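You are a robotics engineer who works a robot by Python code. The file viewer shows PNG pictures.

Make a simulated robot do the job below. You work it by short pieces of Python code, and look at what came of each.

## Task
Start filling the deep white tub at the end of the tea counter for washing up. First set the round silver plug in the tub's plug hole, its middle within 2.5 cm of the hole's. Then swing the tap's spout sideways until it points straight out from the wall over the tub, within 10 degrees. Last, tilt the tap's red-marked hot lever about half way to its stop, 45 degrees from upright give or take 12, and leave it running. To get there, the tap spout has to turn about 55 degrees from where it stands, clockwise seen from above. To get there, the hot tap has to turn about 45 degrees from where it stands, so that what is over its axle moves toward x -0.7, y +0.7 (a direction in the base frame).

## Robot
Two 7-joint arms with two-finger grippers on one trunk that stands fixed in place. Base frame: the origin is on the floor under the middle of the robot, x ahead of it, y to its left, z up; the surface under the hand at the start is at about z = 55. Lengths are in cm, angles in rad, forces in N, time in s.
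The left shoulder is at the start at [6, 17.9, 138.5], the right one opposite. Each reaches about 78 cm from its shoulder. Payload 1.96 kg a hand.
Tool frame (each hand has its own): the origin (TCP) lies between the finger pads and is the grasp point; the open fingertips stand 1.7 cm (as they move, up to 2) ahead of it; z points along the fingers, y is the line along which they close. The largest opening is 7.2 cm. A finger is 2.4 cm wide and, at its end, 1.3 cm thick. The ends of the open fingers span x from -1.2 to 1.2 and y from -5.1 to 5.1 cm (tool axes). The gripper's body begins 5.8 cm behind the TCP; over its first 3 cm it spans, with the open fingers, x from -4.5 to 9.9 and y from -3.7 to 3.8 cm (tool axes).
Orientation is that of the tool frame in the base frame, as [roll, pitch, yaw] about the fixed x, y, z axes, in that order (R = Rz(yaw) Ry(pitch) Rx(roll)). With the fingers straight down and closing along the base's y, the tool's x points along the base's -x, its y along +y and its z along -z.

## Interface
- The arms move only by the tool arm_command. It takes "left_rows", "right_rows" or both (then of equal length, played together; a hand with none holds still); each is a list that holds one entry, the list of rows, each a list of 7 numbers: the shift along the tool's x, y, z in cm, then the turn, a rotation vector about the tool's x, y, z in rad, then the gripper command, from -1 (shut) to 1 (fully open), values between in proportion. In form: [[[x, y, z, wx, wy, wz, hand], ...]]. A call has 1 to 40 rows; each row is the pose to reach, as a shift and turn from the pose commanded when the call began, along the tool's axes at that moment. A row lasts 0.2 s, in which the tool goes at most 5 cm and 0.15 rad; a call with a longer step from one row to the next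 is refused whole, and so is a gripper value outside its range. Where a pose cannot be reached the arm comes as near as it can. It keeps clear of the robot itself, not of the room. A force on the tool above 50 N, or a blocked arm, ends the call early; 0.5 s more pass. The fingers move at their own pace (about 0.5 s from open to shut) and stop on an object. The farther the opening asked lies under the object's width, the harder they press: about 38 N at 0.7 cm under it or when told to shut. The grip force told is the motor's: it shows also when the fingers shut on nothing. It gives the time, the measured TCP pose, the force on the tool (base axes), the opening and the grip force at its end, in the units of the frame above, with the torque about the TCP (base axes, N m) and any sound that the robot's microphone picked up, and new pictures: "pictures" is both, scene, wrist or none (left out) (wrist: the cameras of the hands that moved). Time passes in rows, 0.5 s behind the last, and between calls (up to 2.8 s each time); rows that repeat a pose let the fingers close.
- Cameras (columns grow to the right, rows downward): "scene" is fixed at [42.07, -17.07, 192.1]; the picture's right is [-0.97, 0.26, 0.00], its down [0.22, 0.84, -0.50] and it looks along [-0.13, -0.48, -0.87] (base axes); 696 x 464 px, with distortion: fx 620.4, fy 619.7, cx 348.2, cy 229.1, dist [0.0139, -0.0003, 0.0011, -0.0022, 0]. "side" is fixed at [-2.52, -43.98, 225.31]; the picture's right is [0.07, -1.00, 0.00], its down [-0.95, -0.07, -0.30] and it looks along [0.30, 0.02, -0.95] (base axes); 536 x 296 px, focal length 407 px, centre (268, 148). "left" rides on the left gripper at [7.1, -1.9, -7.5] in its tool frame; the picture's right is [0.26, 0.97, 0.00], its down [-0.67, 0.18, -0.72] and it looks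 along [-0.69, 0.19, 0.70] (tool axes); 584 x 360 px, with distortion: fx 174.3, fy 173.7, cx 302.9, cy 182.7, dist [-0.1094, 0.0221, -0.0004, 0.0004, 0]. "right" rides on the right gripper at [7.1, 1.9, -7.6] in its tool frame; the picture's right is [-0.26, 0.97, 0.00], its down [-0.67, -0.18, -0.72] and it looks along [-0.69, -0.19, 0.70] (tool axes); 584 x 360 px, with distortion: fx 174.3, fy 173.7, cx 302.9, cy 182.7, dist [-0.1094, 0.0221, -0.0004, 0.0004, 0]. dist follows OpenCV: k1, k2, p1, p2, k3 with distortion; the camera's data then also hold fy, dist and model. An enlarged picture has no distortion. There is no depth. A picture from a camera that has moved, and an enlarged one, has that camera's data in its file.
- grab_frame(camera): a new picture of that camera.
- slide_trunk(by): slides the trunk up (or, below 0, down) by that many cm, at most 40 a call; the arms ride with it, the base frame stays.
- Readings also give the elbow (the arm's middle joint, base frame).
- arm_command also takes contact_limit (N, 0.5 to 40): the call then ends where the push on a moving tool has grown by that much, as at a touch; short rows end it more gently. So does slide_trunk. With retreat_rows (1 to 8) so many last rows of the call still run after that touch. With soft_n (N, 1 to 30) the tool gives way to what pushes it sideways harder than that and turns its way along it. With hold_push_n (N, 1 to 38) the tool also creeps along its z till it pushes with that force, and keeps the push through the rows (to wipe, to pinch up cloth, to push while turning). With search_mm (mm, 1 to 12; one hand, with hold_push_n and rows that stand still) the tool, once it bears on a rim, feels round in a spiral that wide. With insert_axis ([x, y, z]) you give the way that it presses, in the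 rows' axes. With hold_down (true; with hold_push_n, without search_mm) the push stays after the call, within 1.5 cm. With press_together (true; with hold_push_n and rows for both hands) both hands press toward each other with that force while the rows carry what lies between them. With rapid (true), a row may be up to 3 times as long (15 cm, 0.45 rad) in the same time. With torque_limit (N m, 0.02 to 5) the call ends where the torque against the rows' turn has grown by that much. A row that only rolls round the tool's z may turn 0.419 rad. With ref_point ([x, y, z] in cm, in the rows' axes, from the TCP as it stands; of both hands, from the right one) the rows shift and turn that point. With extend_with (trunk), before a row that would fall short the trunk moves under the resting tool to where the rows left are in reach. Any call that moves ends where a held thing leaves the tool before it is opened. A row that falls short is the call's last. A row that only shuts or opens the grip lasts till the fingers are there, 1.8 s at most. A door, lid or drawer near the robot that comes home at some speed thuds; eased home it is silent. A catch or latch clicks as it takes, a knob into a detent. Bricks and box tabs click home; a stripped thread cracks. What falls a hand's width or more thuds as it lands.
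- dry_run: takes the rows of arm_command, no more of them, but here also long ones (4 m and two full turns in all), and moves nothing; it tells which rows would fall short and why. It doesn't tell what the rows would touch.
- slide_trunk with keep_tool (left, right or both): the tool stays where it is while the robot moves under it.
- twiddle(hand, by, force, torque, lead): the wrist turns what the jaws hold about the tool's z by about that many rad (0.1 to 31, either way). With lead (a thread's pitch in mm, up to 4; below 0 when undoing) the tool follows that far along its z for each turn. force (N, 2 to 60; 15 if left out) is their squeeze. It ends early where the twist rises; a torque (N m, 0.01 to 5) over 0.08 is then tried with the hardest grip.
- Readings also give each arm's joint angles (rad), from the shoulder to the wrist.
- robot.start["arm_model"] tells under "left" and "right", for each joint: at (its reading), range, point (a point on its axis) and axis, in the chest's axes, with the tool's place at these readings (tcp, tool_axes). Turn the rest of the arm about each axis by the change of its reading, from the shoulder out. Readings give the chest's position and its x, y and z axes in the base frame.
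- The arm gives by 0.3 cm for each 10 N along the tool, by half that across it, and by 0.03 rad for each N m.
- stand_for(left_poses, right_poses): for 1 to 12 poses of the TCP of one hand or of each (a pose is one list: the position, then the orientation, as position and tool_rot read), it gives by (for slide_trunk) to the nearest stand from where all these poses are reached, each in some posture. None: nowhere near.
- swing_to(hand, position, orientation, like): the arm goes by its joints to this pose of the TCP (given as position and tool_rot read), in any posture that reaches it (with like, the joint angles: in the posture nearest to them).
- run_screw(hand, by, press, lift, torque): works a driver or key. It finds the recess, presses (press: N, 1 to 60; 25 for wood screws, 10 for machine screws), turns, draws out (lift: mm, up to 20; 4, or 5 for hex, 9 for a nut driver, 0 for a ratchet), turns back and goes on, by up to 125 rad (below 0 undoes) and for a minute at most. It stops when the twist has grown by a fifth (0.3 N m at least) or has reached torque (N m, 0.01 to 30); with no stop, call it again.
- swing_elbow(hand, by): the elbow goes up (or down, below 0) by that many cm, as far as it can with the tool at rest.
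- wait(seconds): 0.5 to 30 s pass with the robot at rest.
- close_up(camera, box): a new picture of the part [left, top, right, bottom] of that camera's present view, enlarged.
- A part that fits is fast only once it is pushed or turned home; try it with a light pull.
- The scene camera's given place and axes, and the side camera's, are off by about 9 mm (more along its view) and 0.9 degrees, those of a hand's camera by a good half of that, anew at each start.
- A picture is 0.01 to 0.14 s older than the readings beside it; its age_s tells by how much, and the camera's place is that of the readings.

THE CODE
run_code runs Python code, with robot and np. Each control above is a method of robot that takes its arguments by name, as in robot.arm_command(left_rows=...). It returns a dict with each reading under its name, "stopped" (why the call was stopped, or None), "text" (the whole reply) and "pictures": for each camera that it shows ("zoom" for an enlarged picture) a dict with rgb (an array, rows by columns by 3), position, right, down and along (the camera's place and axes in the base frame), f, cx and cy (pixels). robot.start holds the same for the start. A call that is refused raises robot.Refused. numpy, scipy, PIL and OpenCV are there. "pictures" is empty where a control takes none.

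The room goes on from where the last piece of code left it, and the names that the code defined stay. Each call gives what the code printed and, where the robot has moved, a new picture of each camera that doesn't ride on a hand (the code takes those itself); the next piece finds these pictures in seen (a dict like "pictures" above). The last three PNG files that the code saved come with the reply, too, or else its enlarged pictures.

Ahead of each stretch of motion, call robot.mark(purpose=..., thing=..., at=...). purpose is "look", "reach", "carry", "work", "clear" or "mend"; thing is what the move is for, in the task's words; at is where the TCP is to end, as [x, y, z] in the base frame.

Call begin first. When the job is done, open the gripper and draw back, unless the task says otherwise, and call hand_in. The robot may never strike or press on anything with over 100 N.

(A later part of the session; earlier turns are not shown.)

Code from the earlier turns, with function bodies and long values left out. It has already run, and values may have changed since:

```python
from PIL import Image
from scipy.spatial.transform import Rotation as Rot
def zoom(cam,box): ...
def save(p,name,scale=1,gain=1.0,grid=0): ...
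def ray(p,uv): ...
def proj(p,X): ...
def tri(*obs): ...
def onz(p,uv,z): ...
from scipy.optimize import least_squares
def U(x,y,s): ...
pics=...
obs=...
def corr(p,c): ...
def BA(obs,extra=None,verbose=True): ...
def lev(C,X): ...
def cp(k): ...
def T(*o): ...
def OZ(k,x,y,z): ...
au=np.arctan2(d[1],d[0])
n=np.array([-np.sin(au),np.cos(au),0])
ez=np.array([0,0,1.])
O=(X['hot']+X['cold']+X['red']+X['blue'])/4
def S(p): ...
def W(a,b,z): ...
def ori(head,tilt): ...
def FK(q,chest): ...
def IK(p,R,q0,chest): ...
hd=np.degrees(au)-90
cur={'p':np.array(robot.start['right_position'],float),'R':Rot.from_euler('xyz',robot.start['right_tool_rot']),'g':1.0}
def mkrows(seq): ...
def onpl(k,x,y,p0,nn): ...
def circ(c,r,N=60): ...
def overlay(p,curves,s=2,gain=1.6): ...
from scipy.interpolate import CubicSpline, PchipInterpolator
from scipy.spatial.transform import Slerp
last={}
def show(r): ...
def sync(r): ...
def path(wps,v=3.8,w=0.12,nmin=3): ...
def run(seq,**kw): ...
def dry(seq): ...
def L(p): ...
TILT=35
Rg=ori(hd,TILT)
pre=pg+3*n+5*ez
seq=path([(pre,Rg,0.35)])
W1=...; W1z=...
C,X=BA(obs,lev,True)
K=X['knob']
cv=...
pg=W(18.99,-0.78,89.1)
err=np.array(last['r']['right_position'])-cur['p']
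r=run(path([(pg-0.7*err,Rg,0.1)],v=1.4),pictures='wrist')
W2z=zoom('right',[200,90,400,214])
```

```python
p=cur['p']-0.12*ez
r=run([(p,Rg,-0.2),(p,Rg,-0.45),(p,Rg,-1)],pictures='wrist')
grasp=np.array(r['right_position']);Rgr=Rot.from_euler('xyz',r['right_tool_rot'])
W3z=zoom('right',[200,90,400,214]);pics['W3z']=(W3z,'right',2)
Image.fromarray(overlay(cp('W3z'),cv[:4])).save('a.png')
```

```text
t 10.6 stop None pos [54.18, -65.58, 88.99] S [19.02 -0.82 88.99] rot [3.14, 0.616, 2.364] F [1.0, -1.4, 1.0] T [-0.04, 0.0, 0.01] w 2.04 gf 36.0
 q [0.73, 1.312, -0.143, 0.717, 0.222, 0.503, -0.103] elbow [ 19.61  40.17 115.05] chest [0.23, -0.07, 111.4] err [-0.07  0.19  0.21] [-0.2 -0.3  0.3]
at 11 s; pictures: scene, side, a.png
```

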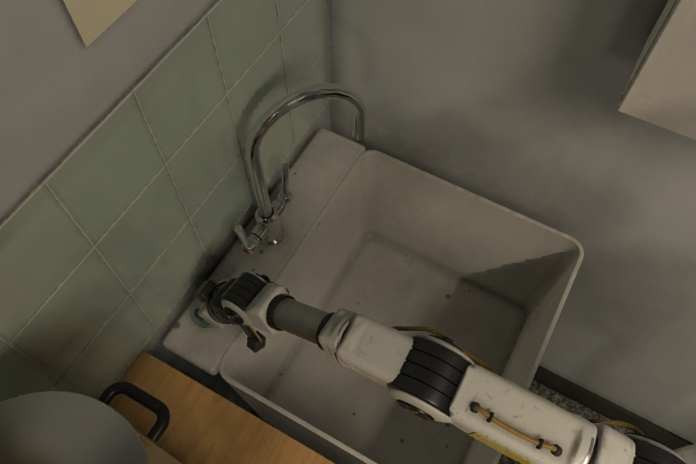

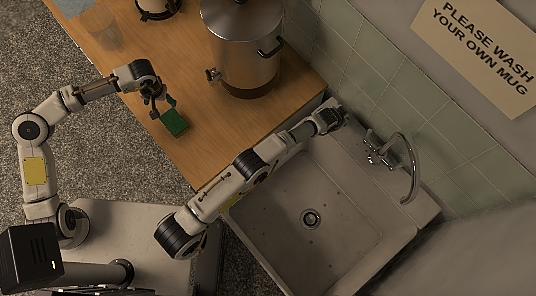

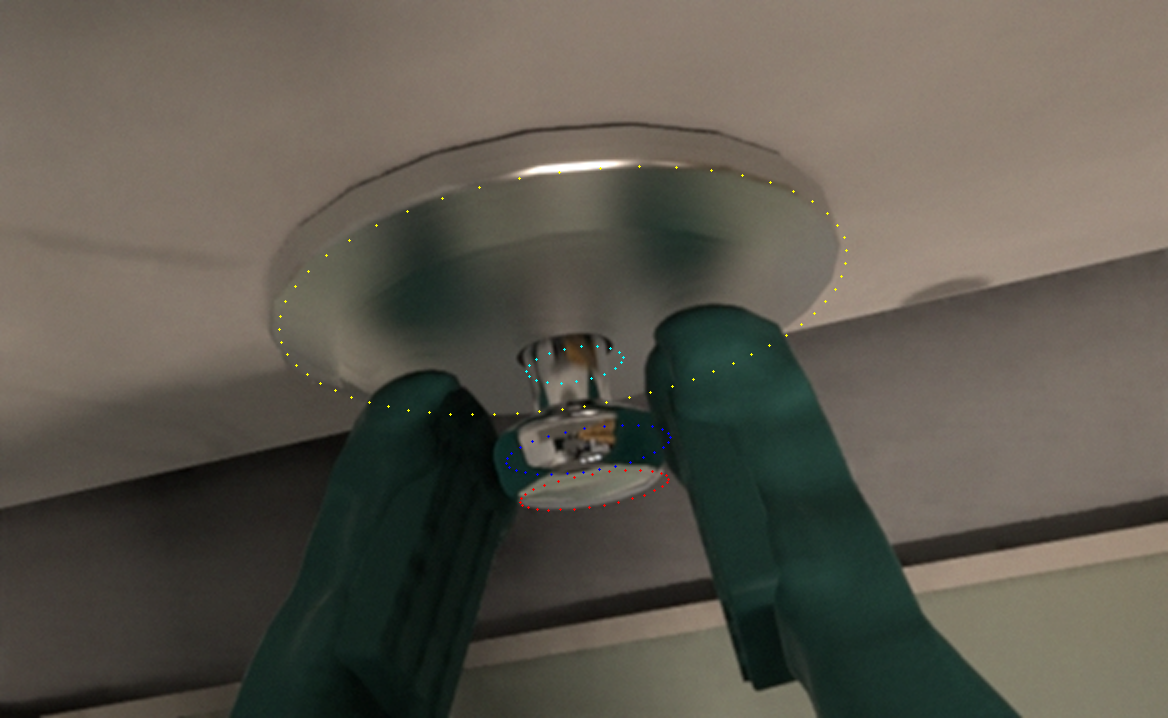

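```python
plug_t=Rgr.inv().apply(np.array([K[0],K[1],86.05])-grasp);up_t=Rgr.inv().apply(ez);print(plug_t)
Rh_=ori(-68,TILT)
ph=np.array([X['hole'][0],X['hole'][1],55.1])-Rh_.apply(plug_t);print(ph,S(ph))
seq=path([(W(18.8,1.0,93),Rg,-1),(W(14,14.5,92.5),ori(-53,TILT),-1),(W(4.5,24.5,78),ori(-63,TILT),-1),(ph+5*ez,Rh_,-1)],v=3.0)
q=np.array(r['right_joint angles']);ch=np.array(r['chest position'])
for p,R,g in seq[1::2]:
    q,e=IK(p,R,q,ch);pts=FK(q,ch)[2];print(S(p),'el',S(pts[3]),'wr',S(pts[5]),round(e,2))
robot.mark(purpose='carry',thing='round silver plug',at=L(ph))
if dry(seq):
    r=run(seq,pictures='wrist');W4=r['pictures']['right']
    W4z=zoom('right',[170,40,420,195]);pics['W4z']=(W4z,'right',2)
    pm=np.array(r['right_position']);Rm=Rot.from_euler('xyz',r['right_tool_rot'])
    Image.fromarray(overlay(cp('W4z'),[circ(X['hole'],4.5),circ(X['hole'],3.1),circ(pm+Rm.apply(plug_t),3.4)])).save('a.png');save(W4,'b.png',2,1.6)
```

```text
[ 1.32214941 -0.03659876  2.66608766]
[ 20.78159328 -58.90749186  58.04228491] [ 0.23 27.59 58.04]
[18.94 -0.67 89.75] el [ 19.96  40.05 114.91] wr [ 18.94  10.12 105.15] 0.0
[18.87  0.53 92.35] el [ 20.16  40.81 118.69] wr [ 18.87  11.31 107.75] 0.0
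[18.11  3.92 94.71] el [ 20.5   42.9  123.97] wr [ 18.53  14.69 110.11] 0.0
[16.11  9.82 94.39] el [ 20.03  45.77 128.44] wr [ 17.16  20.56 109.78] 0.0
[13.41 15.56 91.88] el [ 18.22  47.43 130.34] wr [ 15.07  26.22 107.28] 0.0
[10.46 19.66 88.32] el [ 15.55  47.38 129.96] wr [ 12.66  30.22 103.72] 0.0
[ 7.55 22.38 84.  ] el [ 12.87  46.16 127.8 ] wr [10.29 32.81 99.39] 0.0
[ 4.98 24.19 79.1 ] el [ 10.47  44.59 124.24] wr [ 8.24 34.46 94.5 ] 0.0
[ 2.97 25.54 73.81] el [  8.42  43.37 119.69] wr [ 6.61 35.69 89.21] 0.0
[ 1.53 26.59 68.63] el [  7.08  42.83 114.86] wr [ 5.47 36.63 84.03] 0.0
[ 0.68 27.24 65.04] el [  6.49  42.9  111.37] wr [ 4.83 37.2  80.44] 0.0
[ 0.28 27.55 63.26] el [  6.29  43.08 109.59] wr [ 4.53 37.47 78.65] 0.0
25 every row is in reach
t 16.3 stop None pos [20.64, -58.64, 63.16] S [ 0.32 27.88 63.16] rot [3.139, 0.607, 1.952] F [0.1, -0.1, -0.3] T [0.0, -0.01, -0.02] w 2.04 gf 35.8
 q [1.288, 1.506, 0.045, 1.578, -0.038, -0.546, -0.072] elbow [  5.9   42.89 109.97] chest [0.19, -0.15, 111.53] err [-0.14  0.27  0.12] [ 0.3 -0.  -0.1]
at 16 s; pictures: scene, side, a.png, b.png
```

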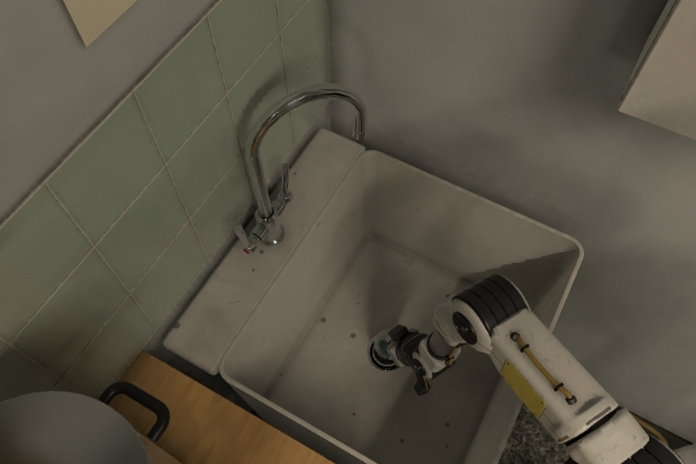

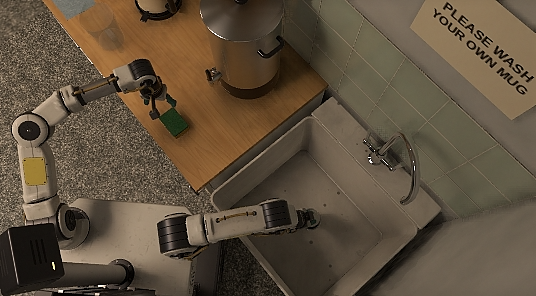

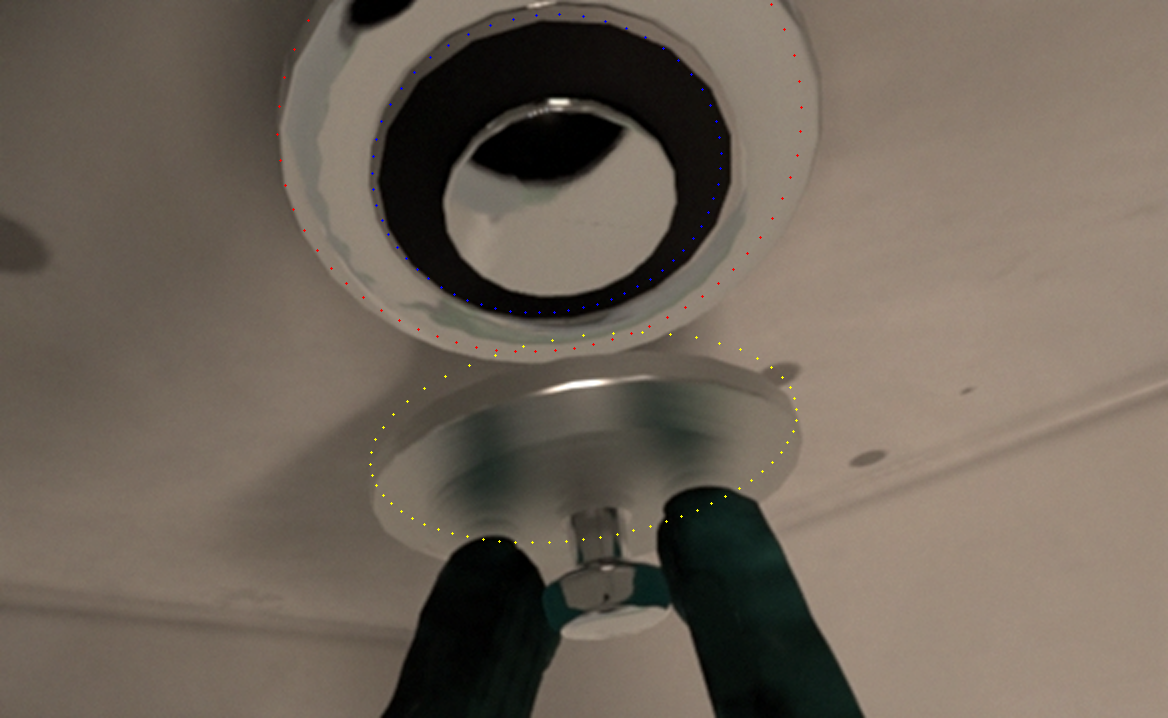

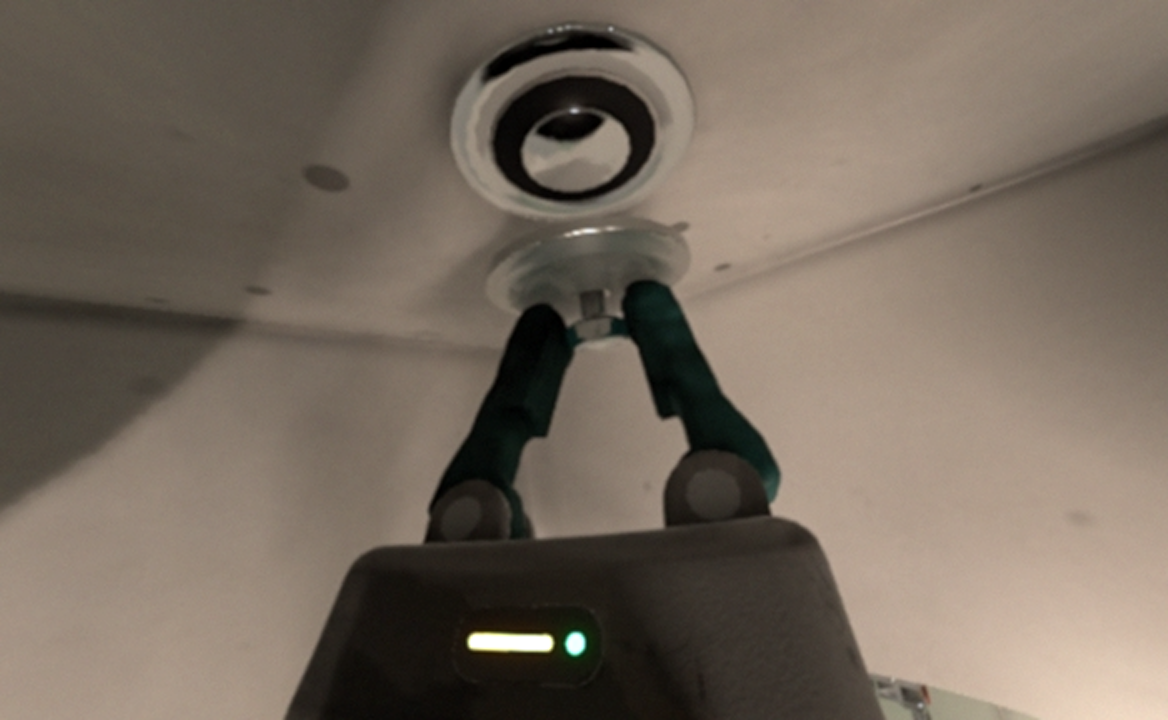

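```python
def fitc(p,pts,c0,r0,s=2,fixr=False,fixz=False,tilt=False):
    def f(v):
        c=v[:3];nrm=Rot.from_rotvec([v[4],v[5],0]).apply(ez);out=[]
        cc=c+Rot.from_rotvec([v[4],v[5],0]).apply(circ([0,0,0],v[3],721));uv=proj(p,cc)
        for x,y in pts:
            q=np.array(U(x,y,s));i=min(np.argmin(np.linalg.norm(uv-q,axis=1)),719);t=uv[i+1]-uv[i];t/=np.linalg.norm(t);e=q-uv[i];out.append(t[0]*e[1]-t[1]*e[0])
        return np.r_[out,(v[3]-r0)*(1000 if fixr else .01),(v[2]-c0[2])*(1000 if fixz else .01),v[4:]*(1 if tilt else 1e4)]
    s_=least_squares(f,np.r_[c0,r0,0,0]);return s_.x.round(3),np.abs(s_.fun).max().round(1)
ring=[(380,180),(393,120),(470,40),(560,20),(660,50),(722,120),(730,170),(700,250),(620,305),(540,320),(460,302),(400,248)]
for z in (54.9,55.1,55.3): print(fitc(cp('W4z'),ring,[20.9,-59.3,z],3.1,fixz=True))
print('ring from scene',fitc(cp('Sh'),[(442,365),(521,289),(601,368),(522,444),(465,311),(578,421)],[20.9,-59.3,55.0],3.1,1.5,fixz=True))
# the plug in tool axes, at the grasp and now
def toolray(k,x,y,pm,Rm):
    o,d=ray(cp(k),U(x,y,2));o=Rm.inv().apply(o-pm);d=Rm.inv().apply(d);return o.round(2),(o+d*11).round(2)
print(toolray('W3z',591,486,grasp,Rgr),toolray('W4z',615,623,pm,Rm))
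print(toolray('W3z',575,168,grasp,Rgr),toolray('W4z',585,384,pm,Rm))
print(toolray('W3z',268,295,grasp,Rgr),toolray('W4z',372,492,pm,Rm))
```

```text
(array([ 21.05 , -59.414,  54.9  ,   3.153,  -0.   ,  -0.   ]), np.float64(1.9))
(array([ 21.007, -59.203,  55.1  ,   3.094,  -0.   ,  -0.   ]), np.float64(1.9))
(array([ 20.964, -58.992,  55.3  ,   3.034,  -0.   ,  -0.   ]), np.float64(1.9))
ring from scene (array([ 20.923, -59.329,  55.   ,   3.044,  -0.   ,   0.   ]), np.float64(0.5))
(array([ 7.36,  2.14, -7.67]), array([0.18, 0.01, 0.39])) (array([ 7.18,  2.16, -7.87]), array([-0.01,  0.07,  0.2 ]))
(array([ 7.36,  2.14, -7.67]), array([3.02, 0.62, 2.33])) (array([ 7.18,  2.16, -7.87]), array([2.89, 0.42, 2.11]))
(array([ 7.36,  2.14, -7.67]), array([ 3.05, -2.76,  1.19])) (array([ 7.18,  2.16, -7.87]), array([ 2.7 , -2.75,  0.9 ]))
at 16 s; pictures: none, as the robot has not moved
```

```python
plug_t2=plug_t-np.array([.18,0,.2])
ph=np.array([21.0,-59.28,55.05])-Rh_.apply(plug_t2);err=pm-cur['p'];tgt=ph-0.7*err;print(ph)
robot.mark(purpose='carry',thing='round silver plug',at=L(ph))
p0=cur['p'].copy()
zs=[4.3,3.3,2.3,1.5,1.0,0.7,0.45,0.2,0.0,-0.2,-0.4,-0.6,-0.8]
seq=[]
for i,z in enumerate(zs):
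    a=min(1,(i+1)/3);p=p0*(1-a)+tgt*a;p[2]=tgt[2]+z;seq.append((p,Rh_,-1))
r=run(seq,contact_limit=4,pictures='wrist')
W5z=zoom('right',[170,40,420,195]);pics['W5z']=(W5z,'right',2);save(W5z,'a.png',2,1.7)
```

```text
[ 20.85453628 -58.82226546  57.72521074]
t: 19.7
left_position: [47.61, -4.75, 106.14]
left_tool_rot: [3.14, -0.002, 3.14]
left_ft_force: [0.4, 0.1, 0.0]
left_ft_torque: [0.02, -0.02, 0.01]
left_gripper_width: 7.2
left_finger_force: 0.0
left_joint angles: [0.283, 1.011, 1.386, 1.398, 2.155, -1.51, -2.1]
left_elbow: [29.28, 20.93, 125.27]
right_position: [20.83, -58.82, 57.99]
right_tool_rot: [3.135, 0.609, 1.95]
right_ft_force: [-0.1, 0.2, 0.2]
right_ft_torque: [-0.01, -0.05, 0.04]
right_gripper_width: 2.04
right_finger_force: 35.6
right_joint angles: [1.302, 1.705, 0.063, 1.346, -0.047, -0.517, -0.091]
right_elbow: [13.16, -43.16, 104.28]
right joints allow a turn about the tool's z of: [4.887, -2.443]
trunk travel left (down, up): [-65.9, 33.1]
chest position: [0.09, -0.09, 111.37]
chest axes: [[1.0, 0.0, -0.0014], [0.0, 1.0, 0.0014], [0.0014, -0.0014, 1.0]]
stopped in row 11 (right hand): the force on the tool changed by as much as was asked; the commanded pose now lies on the row's line, as far along as the tool got
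t 19.7 stop stopped in row 11 (right hand): the force on the tool changed by as much as was asked; the commanded pose now lies on the row's line, as far along as the tool got pos [20.83, -58.82, 57.99] S [ 0.33 27.62 57.99] rot [3.135, 0.609, 1.95] F [-0.1, 0.2, 0.2] T [-0.01, -0.05, 0.04] w 2.04 gf 35.6
 q [1.302, 1.705, 0.063, 1.346, -0.047, -0.517, -0.091] elbow [  6.05  44.09 104.28] chest [0.09, -0.09, 111.37] err [0. 0. 0.] [0. 0. 0.]
at 20 s; pictures: scene, side, a.png
```

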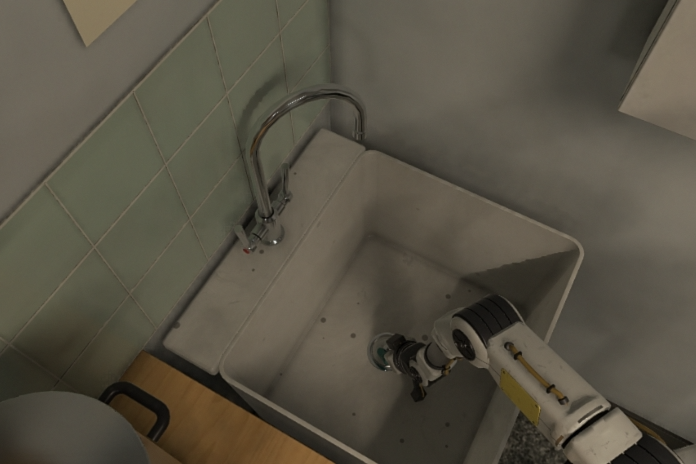

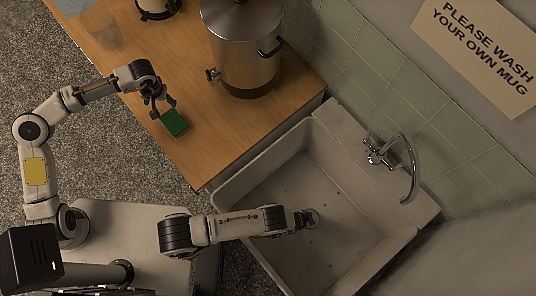

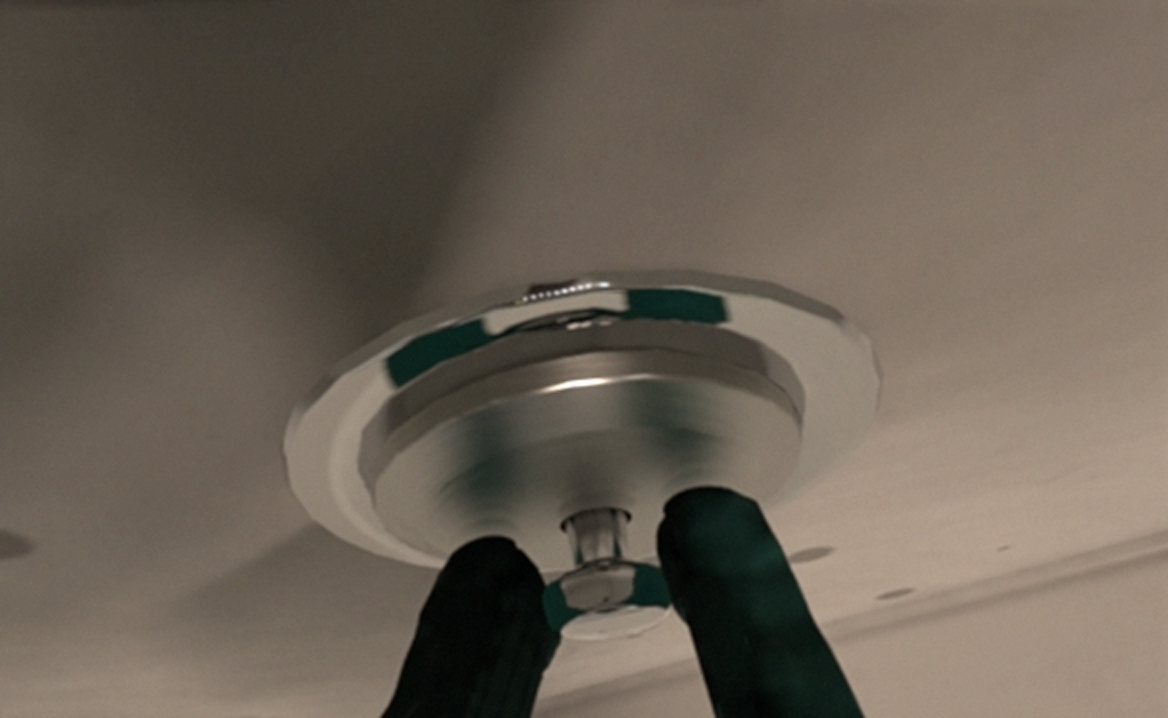

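```python
a0=np.degrees(np.arctan2(*(X['tip']-O)[[1,0]]))%360;print(a0)
def spout_pt(a,z=109.4,r=19.0): return O+r*np.array([np.cos(np.radians(a)),np.sin(np.radians(a)),0])+z*ez
Rs0=ori(-50,80);ps0=spout_pt(a0);pres=ps0-Rs0.apply([0,0,6.5])
p0=cur['p'].copy();R0=cur['R']
robot.mark(purpose='clear',thing='round silver plug',at=L(p0+4*ez))
r=run([(p0,R0,0.3),(p0+0.6*ez,R0,0.3),(p0+2.2*ez,R0,0.3),(p0+4*ez,R0,0.3)],pictures='wrist');save(r['pictures']['right'],'c.png',1.5,1.6)
seq=path([(W(-4.5,26.5,84),ori(-60,58),0.6),(pres,Rs0,0.8)],v=3.8)
q=np.array(r['right_joint angles']);ch=np.array(r['chest position'])
for p,R,g in seq[1::3]:
    q,e=IK(p,R,q,ch);pts=FK(q,ch)[2];print(S(p),'el',S(pts[3]),'wr',S(pts[5]),q.round(2),round(e,2))
robot.mark(purpose='reach',thing="tap's spout",at=L(ps0))
if not r['stopped'] and r['right_gripper_width']>4 and dry(seq):
    r=run(seq)
    W6=robot.grab_frame(camera='right')['pictures']['right'];pics['W6']=(W6,'right',2)
    def spout_line(a): return np.array([spout_pt(a,z,0) for z in np.arange(96,111.5,.7)]+[spout_pt(a,111.6+9.5*np.sin(t),9.5-9.5*np.cos(t)) for t in np.linspace(0,np.pi,50)]+[spout_pt(a,z) for z in np.arange(106,111.6,.3)])
    Image.fromarray(overlay(cp('W6'),[spout_line(a0),circ(spout_pt(a0,106),1.3)])).save('a.png')
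    Sh2=zoom('scene',[300,290,474,406]);pics['Sh2']=(Sh2,'scene',1.5);save(Sh2,'b.png',1.5,2.0)
```

```text
190.27619547869247
t 21.4 stop None pos [20.98, -58.73, 62.12] S [ 0.5  27.57 62.12] rot [3.136, 0.608, 1.948] F [0.6, 0.3, -1.0] T [0.02, -0.02, 0.02] w 4.64 gf 0.1
 q [1.297, 1.55, 0.058, 1.525, -0.035, -0.539, -0.087] elbow [  5.7   43.15 108.48] chest [0.09, -0.11, 111.37] err [0.15 0.09 0.13] [ 0.   0.1 -0.1]
[4.000e-02 2.763e+01 6.357e+01] el [  5.34  43.6  109.65] wr [ 4.26 37.99 78.68] [ 1.31  1.51  0.06  1.57 -0.06 -0.57 -0.08] 0.0
[-1.53 27.57 71.67] el [  3.72  45.03 116.08] wr [ 2.84 40.11 84.99] [ 1.39  1.27  0.07  1.83 -0.2  -0.73 -0.07] 0.0
[-4.04 26.76 82.37] el [  3.14  48.49 123.45] wr [ 0.2  41.8  92.82] [ 1.49  0.99  0.07  2.04 -0.39 -0.85 -0.01] 0.0
[-7.34 24.43 92.54] el [  3.99  52.46 128.83] wr [ -3.82  41.07 100.53] [ 1.59  0.75  0.1   2.05 -0.63 -0.81  0.17] 0.0
[-11.3   20.85 102.27] el [  4.81  54.81 131.18] wr [ -8.7   38.64 107.77] [ 1.66  0.63  0.12  1.89 -0.9  -0.77  0.45] 0.0
[-14.4   17.84 109.23] el [  4.62  55.13 131.24] wr [-12.56  36.2  112.85] [ 1.68  0.63  0.13  1.68 -1.08 -0.77  0.68] 0.0
19 every row is in reach
t 25.8 stop None pos [17.6, -76.79, 110.66] S [-14.7   17.26 110.66] rot [-3.11, 1.395, 2.302] F [0.9, 0.0, 0.1] T [-0.01, 0.02, 0.02] w 6.59 gf 0.1
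 q [1.726, 0.618, 0.187, 1.656, -1.117, -0.749, 0.698] elbow [  4.47  55.71 130.99] chest [0.04, -0.13, 111.36] err [0.2  0.2  0.13] [-0.2  0.3  0.1]
at 26 s; pictures: scene, side, c.png, a.png, b.png
```

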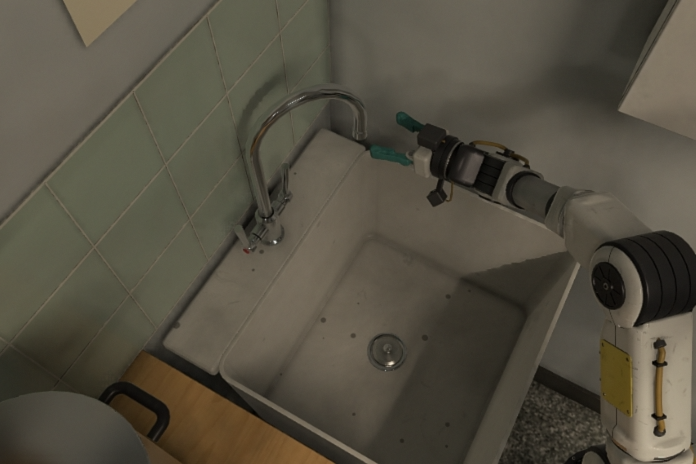

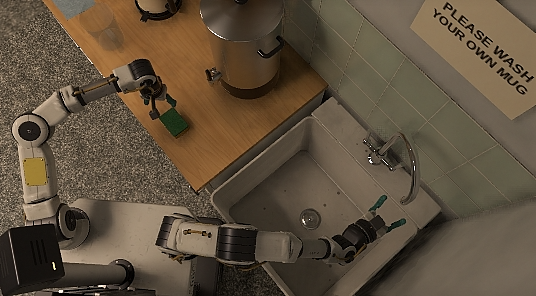

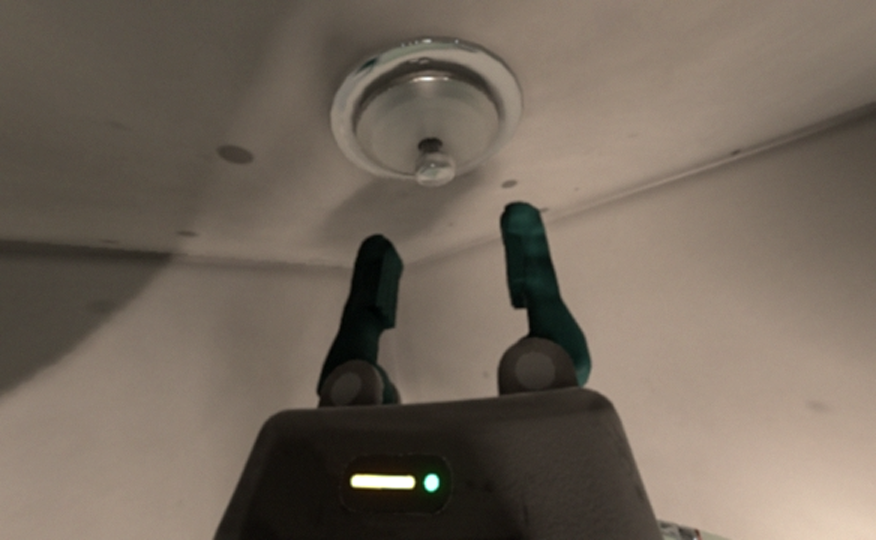

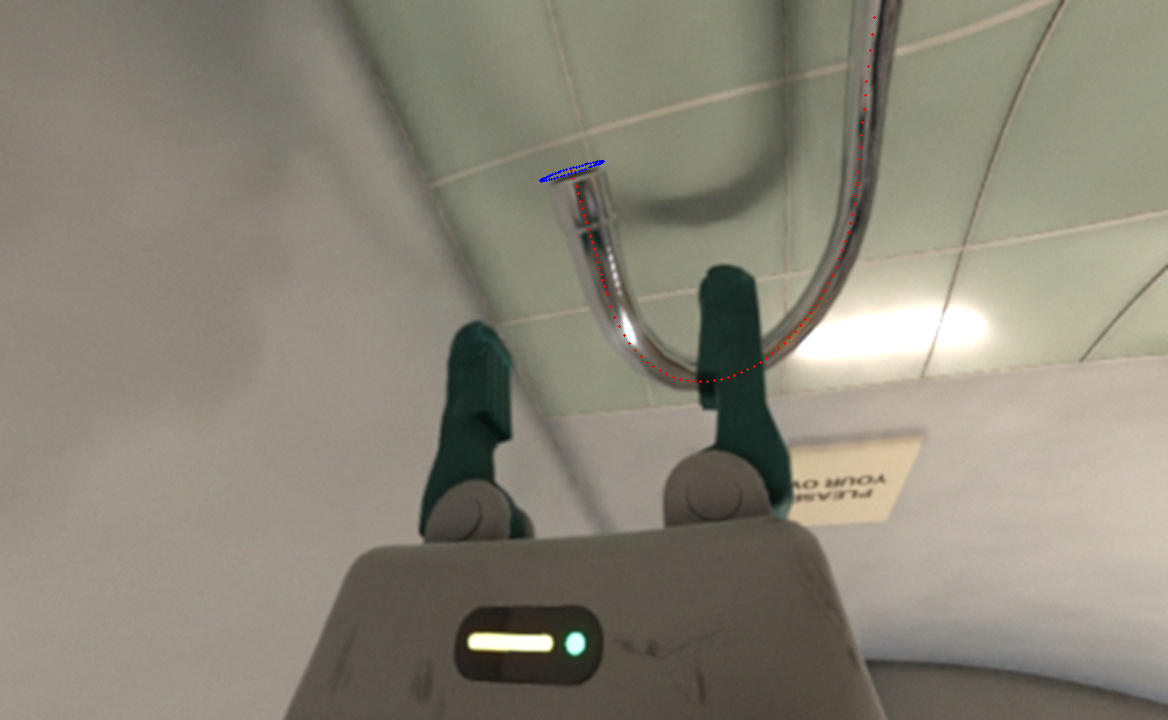

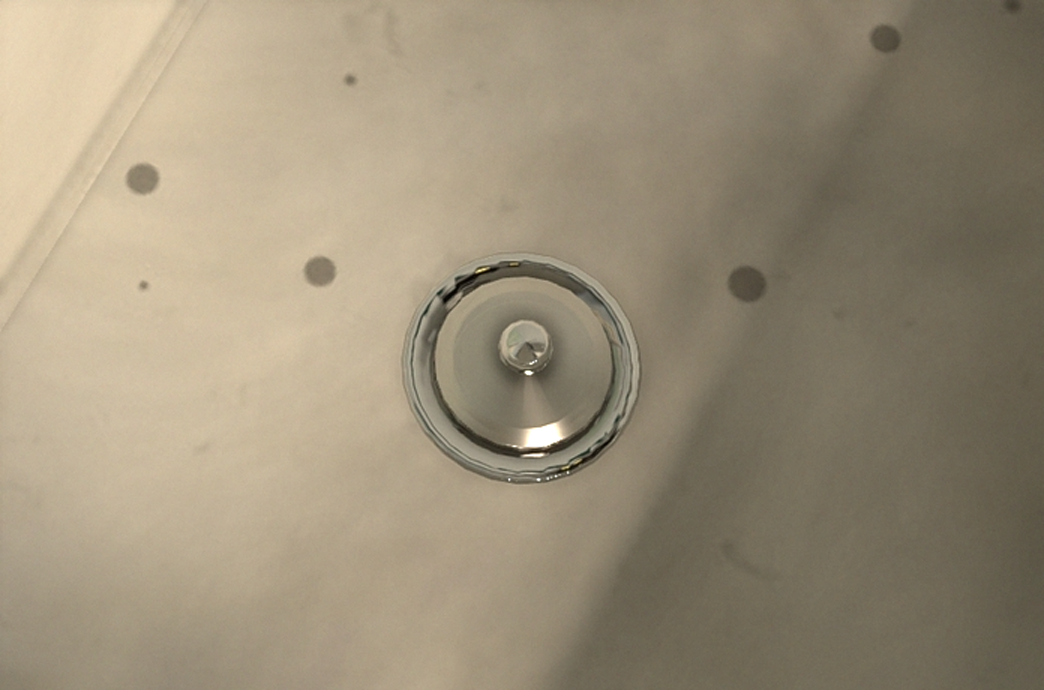

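```python
err=np.array(last['r']['right_position'])-cur['p']
ps0=spout_pt(a0,109.9);tg=ps0-0.7*err
robot.mark(purpose='reach',thing="tap's spout",at=L(ps0))
seq=path([(tg,Rs0,0.4)],v=1.8)+[(tg,Rs0,-0.15),(tg,Rs0,-0.47)]
r=run(seq,pictures='wrist');save(r['pictures']['right'],'a.png',2,1.5)
```

```text
t 28.5 stop None pos [21.64, -81.73, 109.85] S [-15.37  10.91 109.85] rot [-3.14, 1.399, 2.275] F [0.8, -0.2, 0.0] T [0.01, 0.0, 0.0] w 1.86 gf 0.0
 q [1.628, 0.806, 0.192, 1.36, -1.168, -0.639, 0.798] elbow [  3.03  52.06 127.5 ] chest [0.18, -0.16, 111.42] err [0.27 0.3  0.04] [-0.1 -0.1  0.3]
at 28 s; pictures: scene, side, a.png
```

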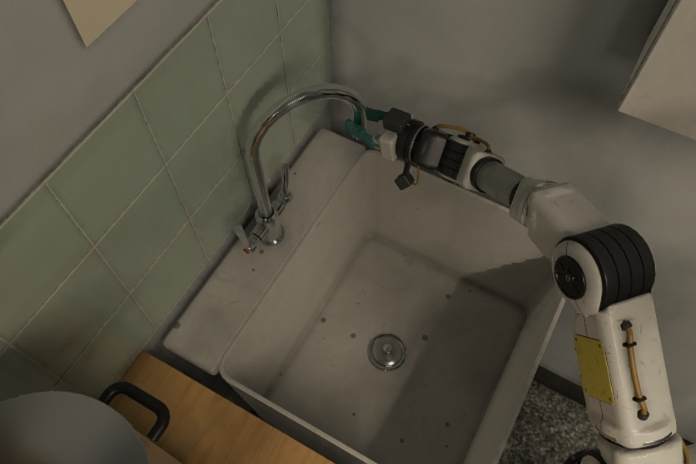

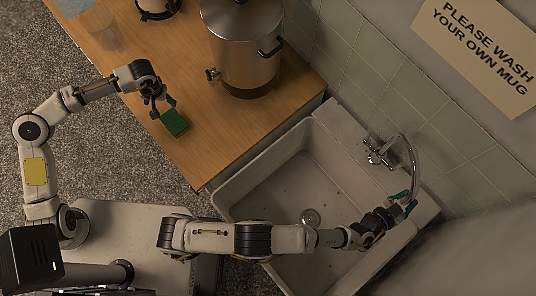

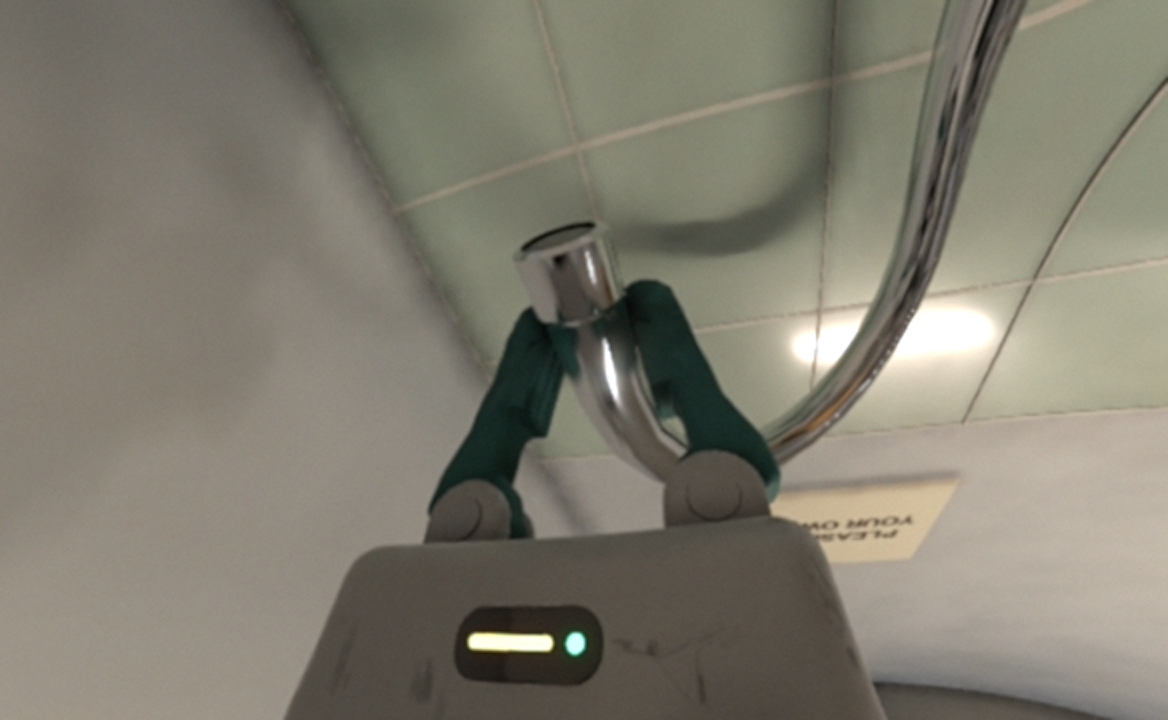

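```python
W7z=zoom('right',[200,100,400,224]);pics['W7z']=(W7z,'right',2);save(W7z,'a.png',2,1.8)
save(zoom('scene',[310,85,426,162]),'b.png',1.5,2.0)
save(zoom('side',[365,170,455,220]),'c.png',2,2.0)
```

```text
at 28 s; pictures: a.png, b.png, c.png
```

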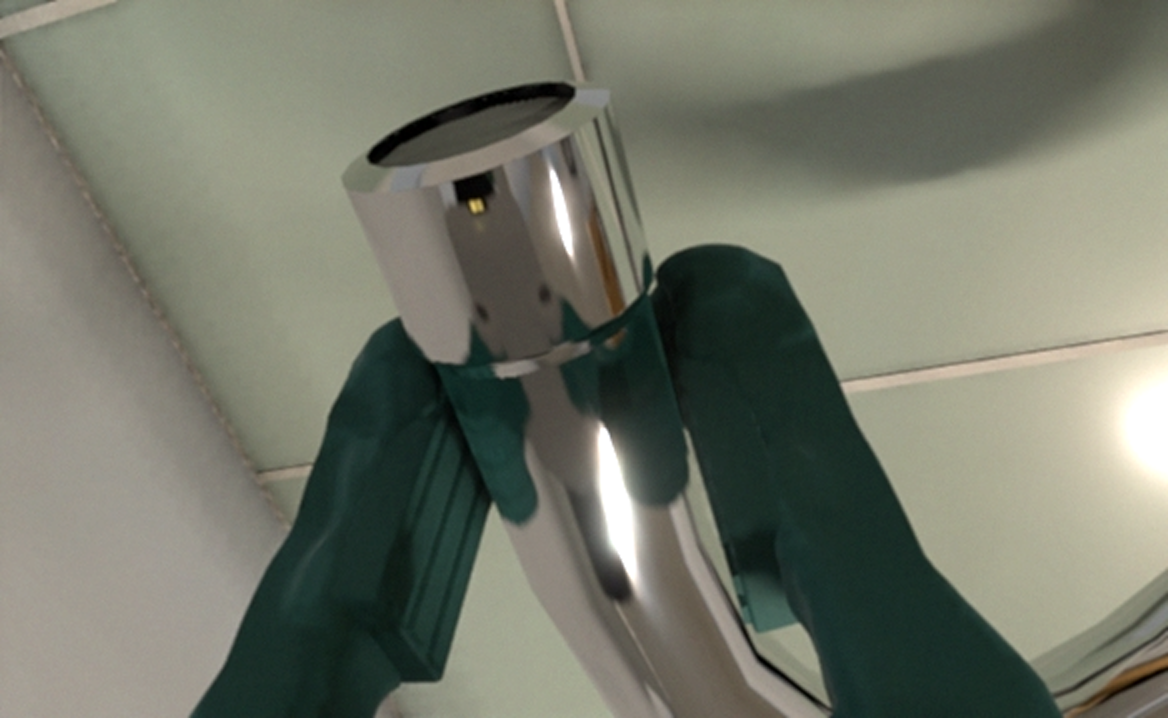

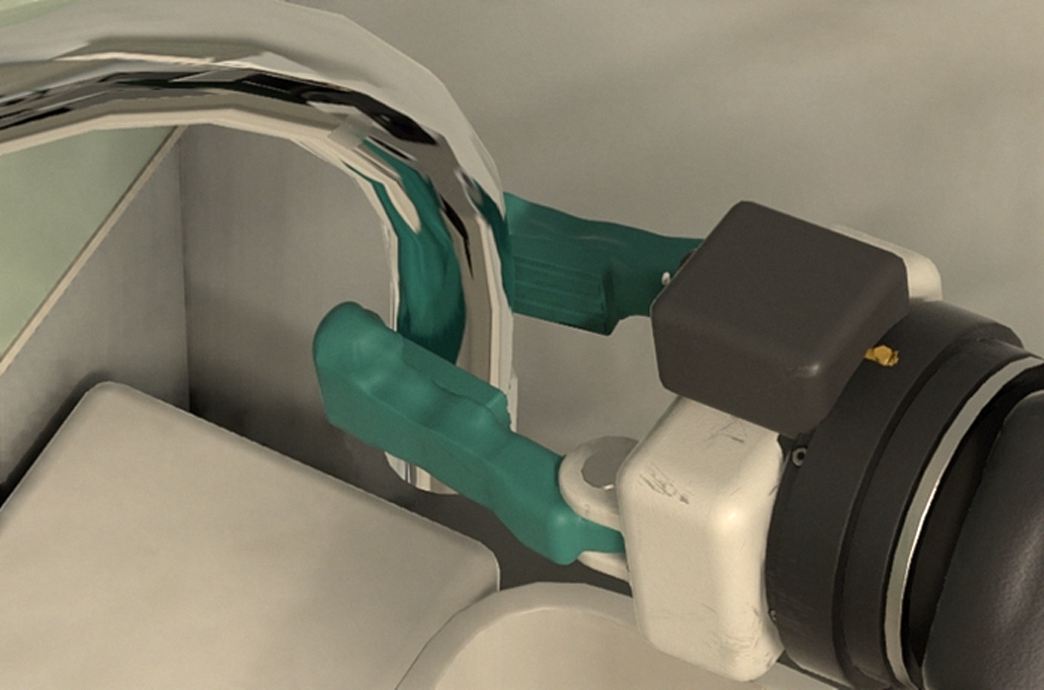

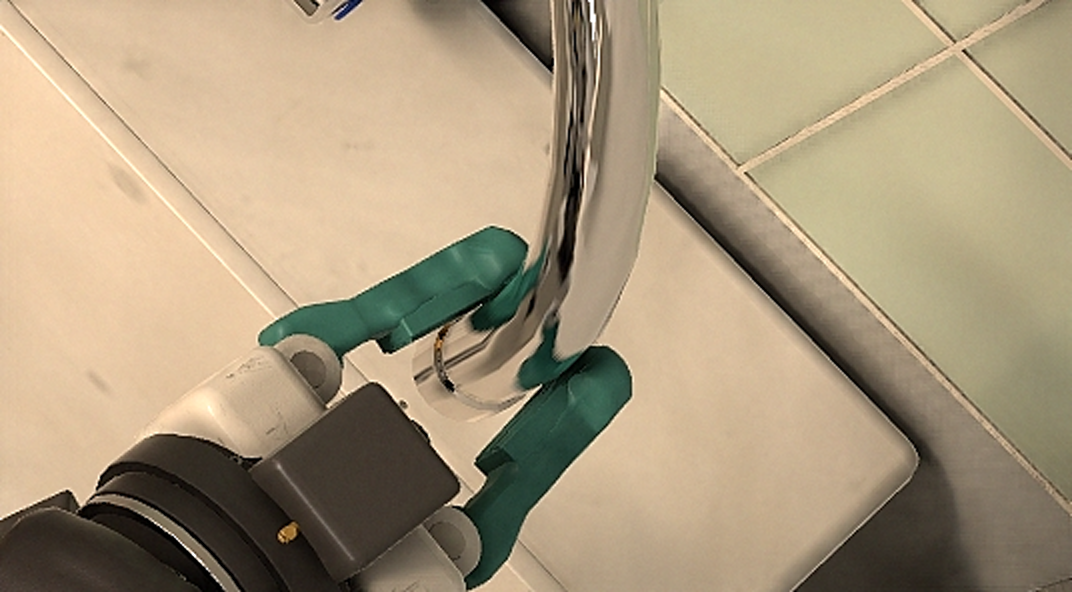

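```python
r=run([(cur['p'],cur['R'],-0.65)])
a1=np.degrees(au)+90
def ease(N):
    tt=np.linspace(0,1,401);vel=np.clip(np.minimum(tt,1-tt)/.2,0,1);cs=np.cumsum(vel);cs/=cs[-1];return np.interp(np.arange(1,N+1)/N,tt,cs)
def arc(c,axis,ang,N,g,err):
    pm=cur['p']+err;out=[]
    for s in ease(N):
        Q=Rot.from_rotvec(np.array(axis)*np.radians(ang)*s);out.append((c+Q.apply(pm-c)-err,Q*cur['R'],g))
    return out
err=np.array(r['right_position'])-cur['p']
seq=arc(O,ez,a1-a0,18,-0.65,0.8*err)
if r['right_finger_force']>6 and dry(seq):
    robot.mark(purpose='work',thing="tap's spout",at=L(spout_pt(a1,109.9)))
    r=run(seq,contact_limit=22,pictures='wrist');save(r['pictures']['right'],'a.png',2,1.5)
    S2=zoom('scene',[200,90,440,290]);pics['S2']=(S2,'scene',2);Image.fromarray(overlay(cp('S2'),[spout_line(a1)])).save('b.png')
    D2=zoom('side',[290,115,453,205]);pics['D2']=(D2,'side',2);Image.fromarray(overlay(cp('D2'),[spout_line(a1)])).save('c.png')
```

```text
t 29.3 stop None pos [21.69, -81.71, 109.82] S [-15.32  10.89 109.82] rot [-3.129, 1.4, 2.286] F [1.4, -0.5, 1.3] T [0.14, -0.12, -0.03] w 1.76 gf 21.9
 q [1.628, 0.806, 0.192, 1.361, -1.159, -0.641, 0.787] elbow [  3.03  52.06 127.5 ] chest [0.19, -0.16, 111.43] err [0.32 0.32 0.01] [-0.2 -0.   0.3]
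18 every row is in reach
t 37.3 stop None pos [26.85, -65.31, 109.89] S [-4.0000e-02  1.8770e+01  1.0989e+02] rot [-3.112, 1.405, 1.333] F [2.7, -4.5, 5.3] T [-0.01, -0.03, -0.08] w 1.71 gf 19.9
 q [0.895, 0.469, 0.045, 1.932, 1.216, -1.073, -0.709] elbow [ 17.35  51.89 133.9 ] chest [0.16, -0.14, 111.36] err [0.23 0.1  0.08] [-0.4  0.4 -0.3]
at 37 s; pictures: scene, side, a.png, b.png, c.png
```

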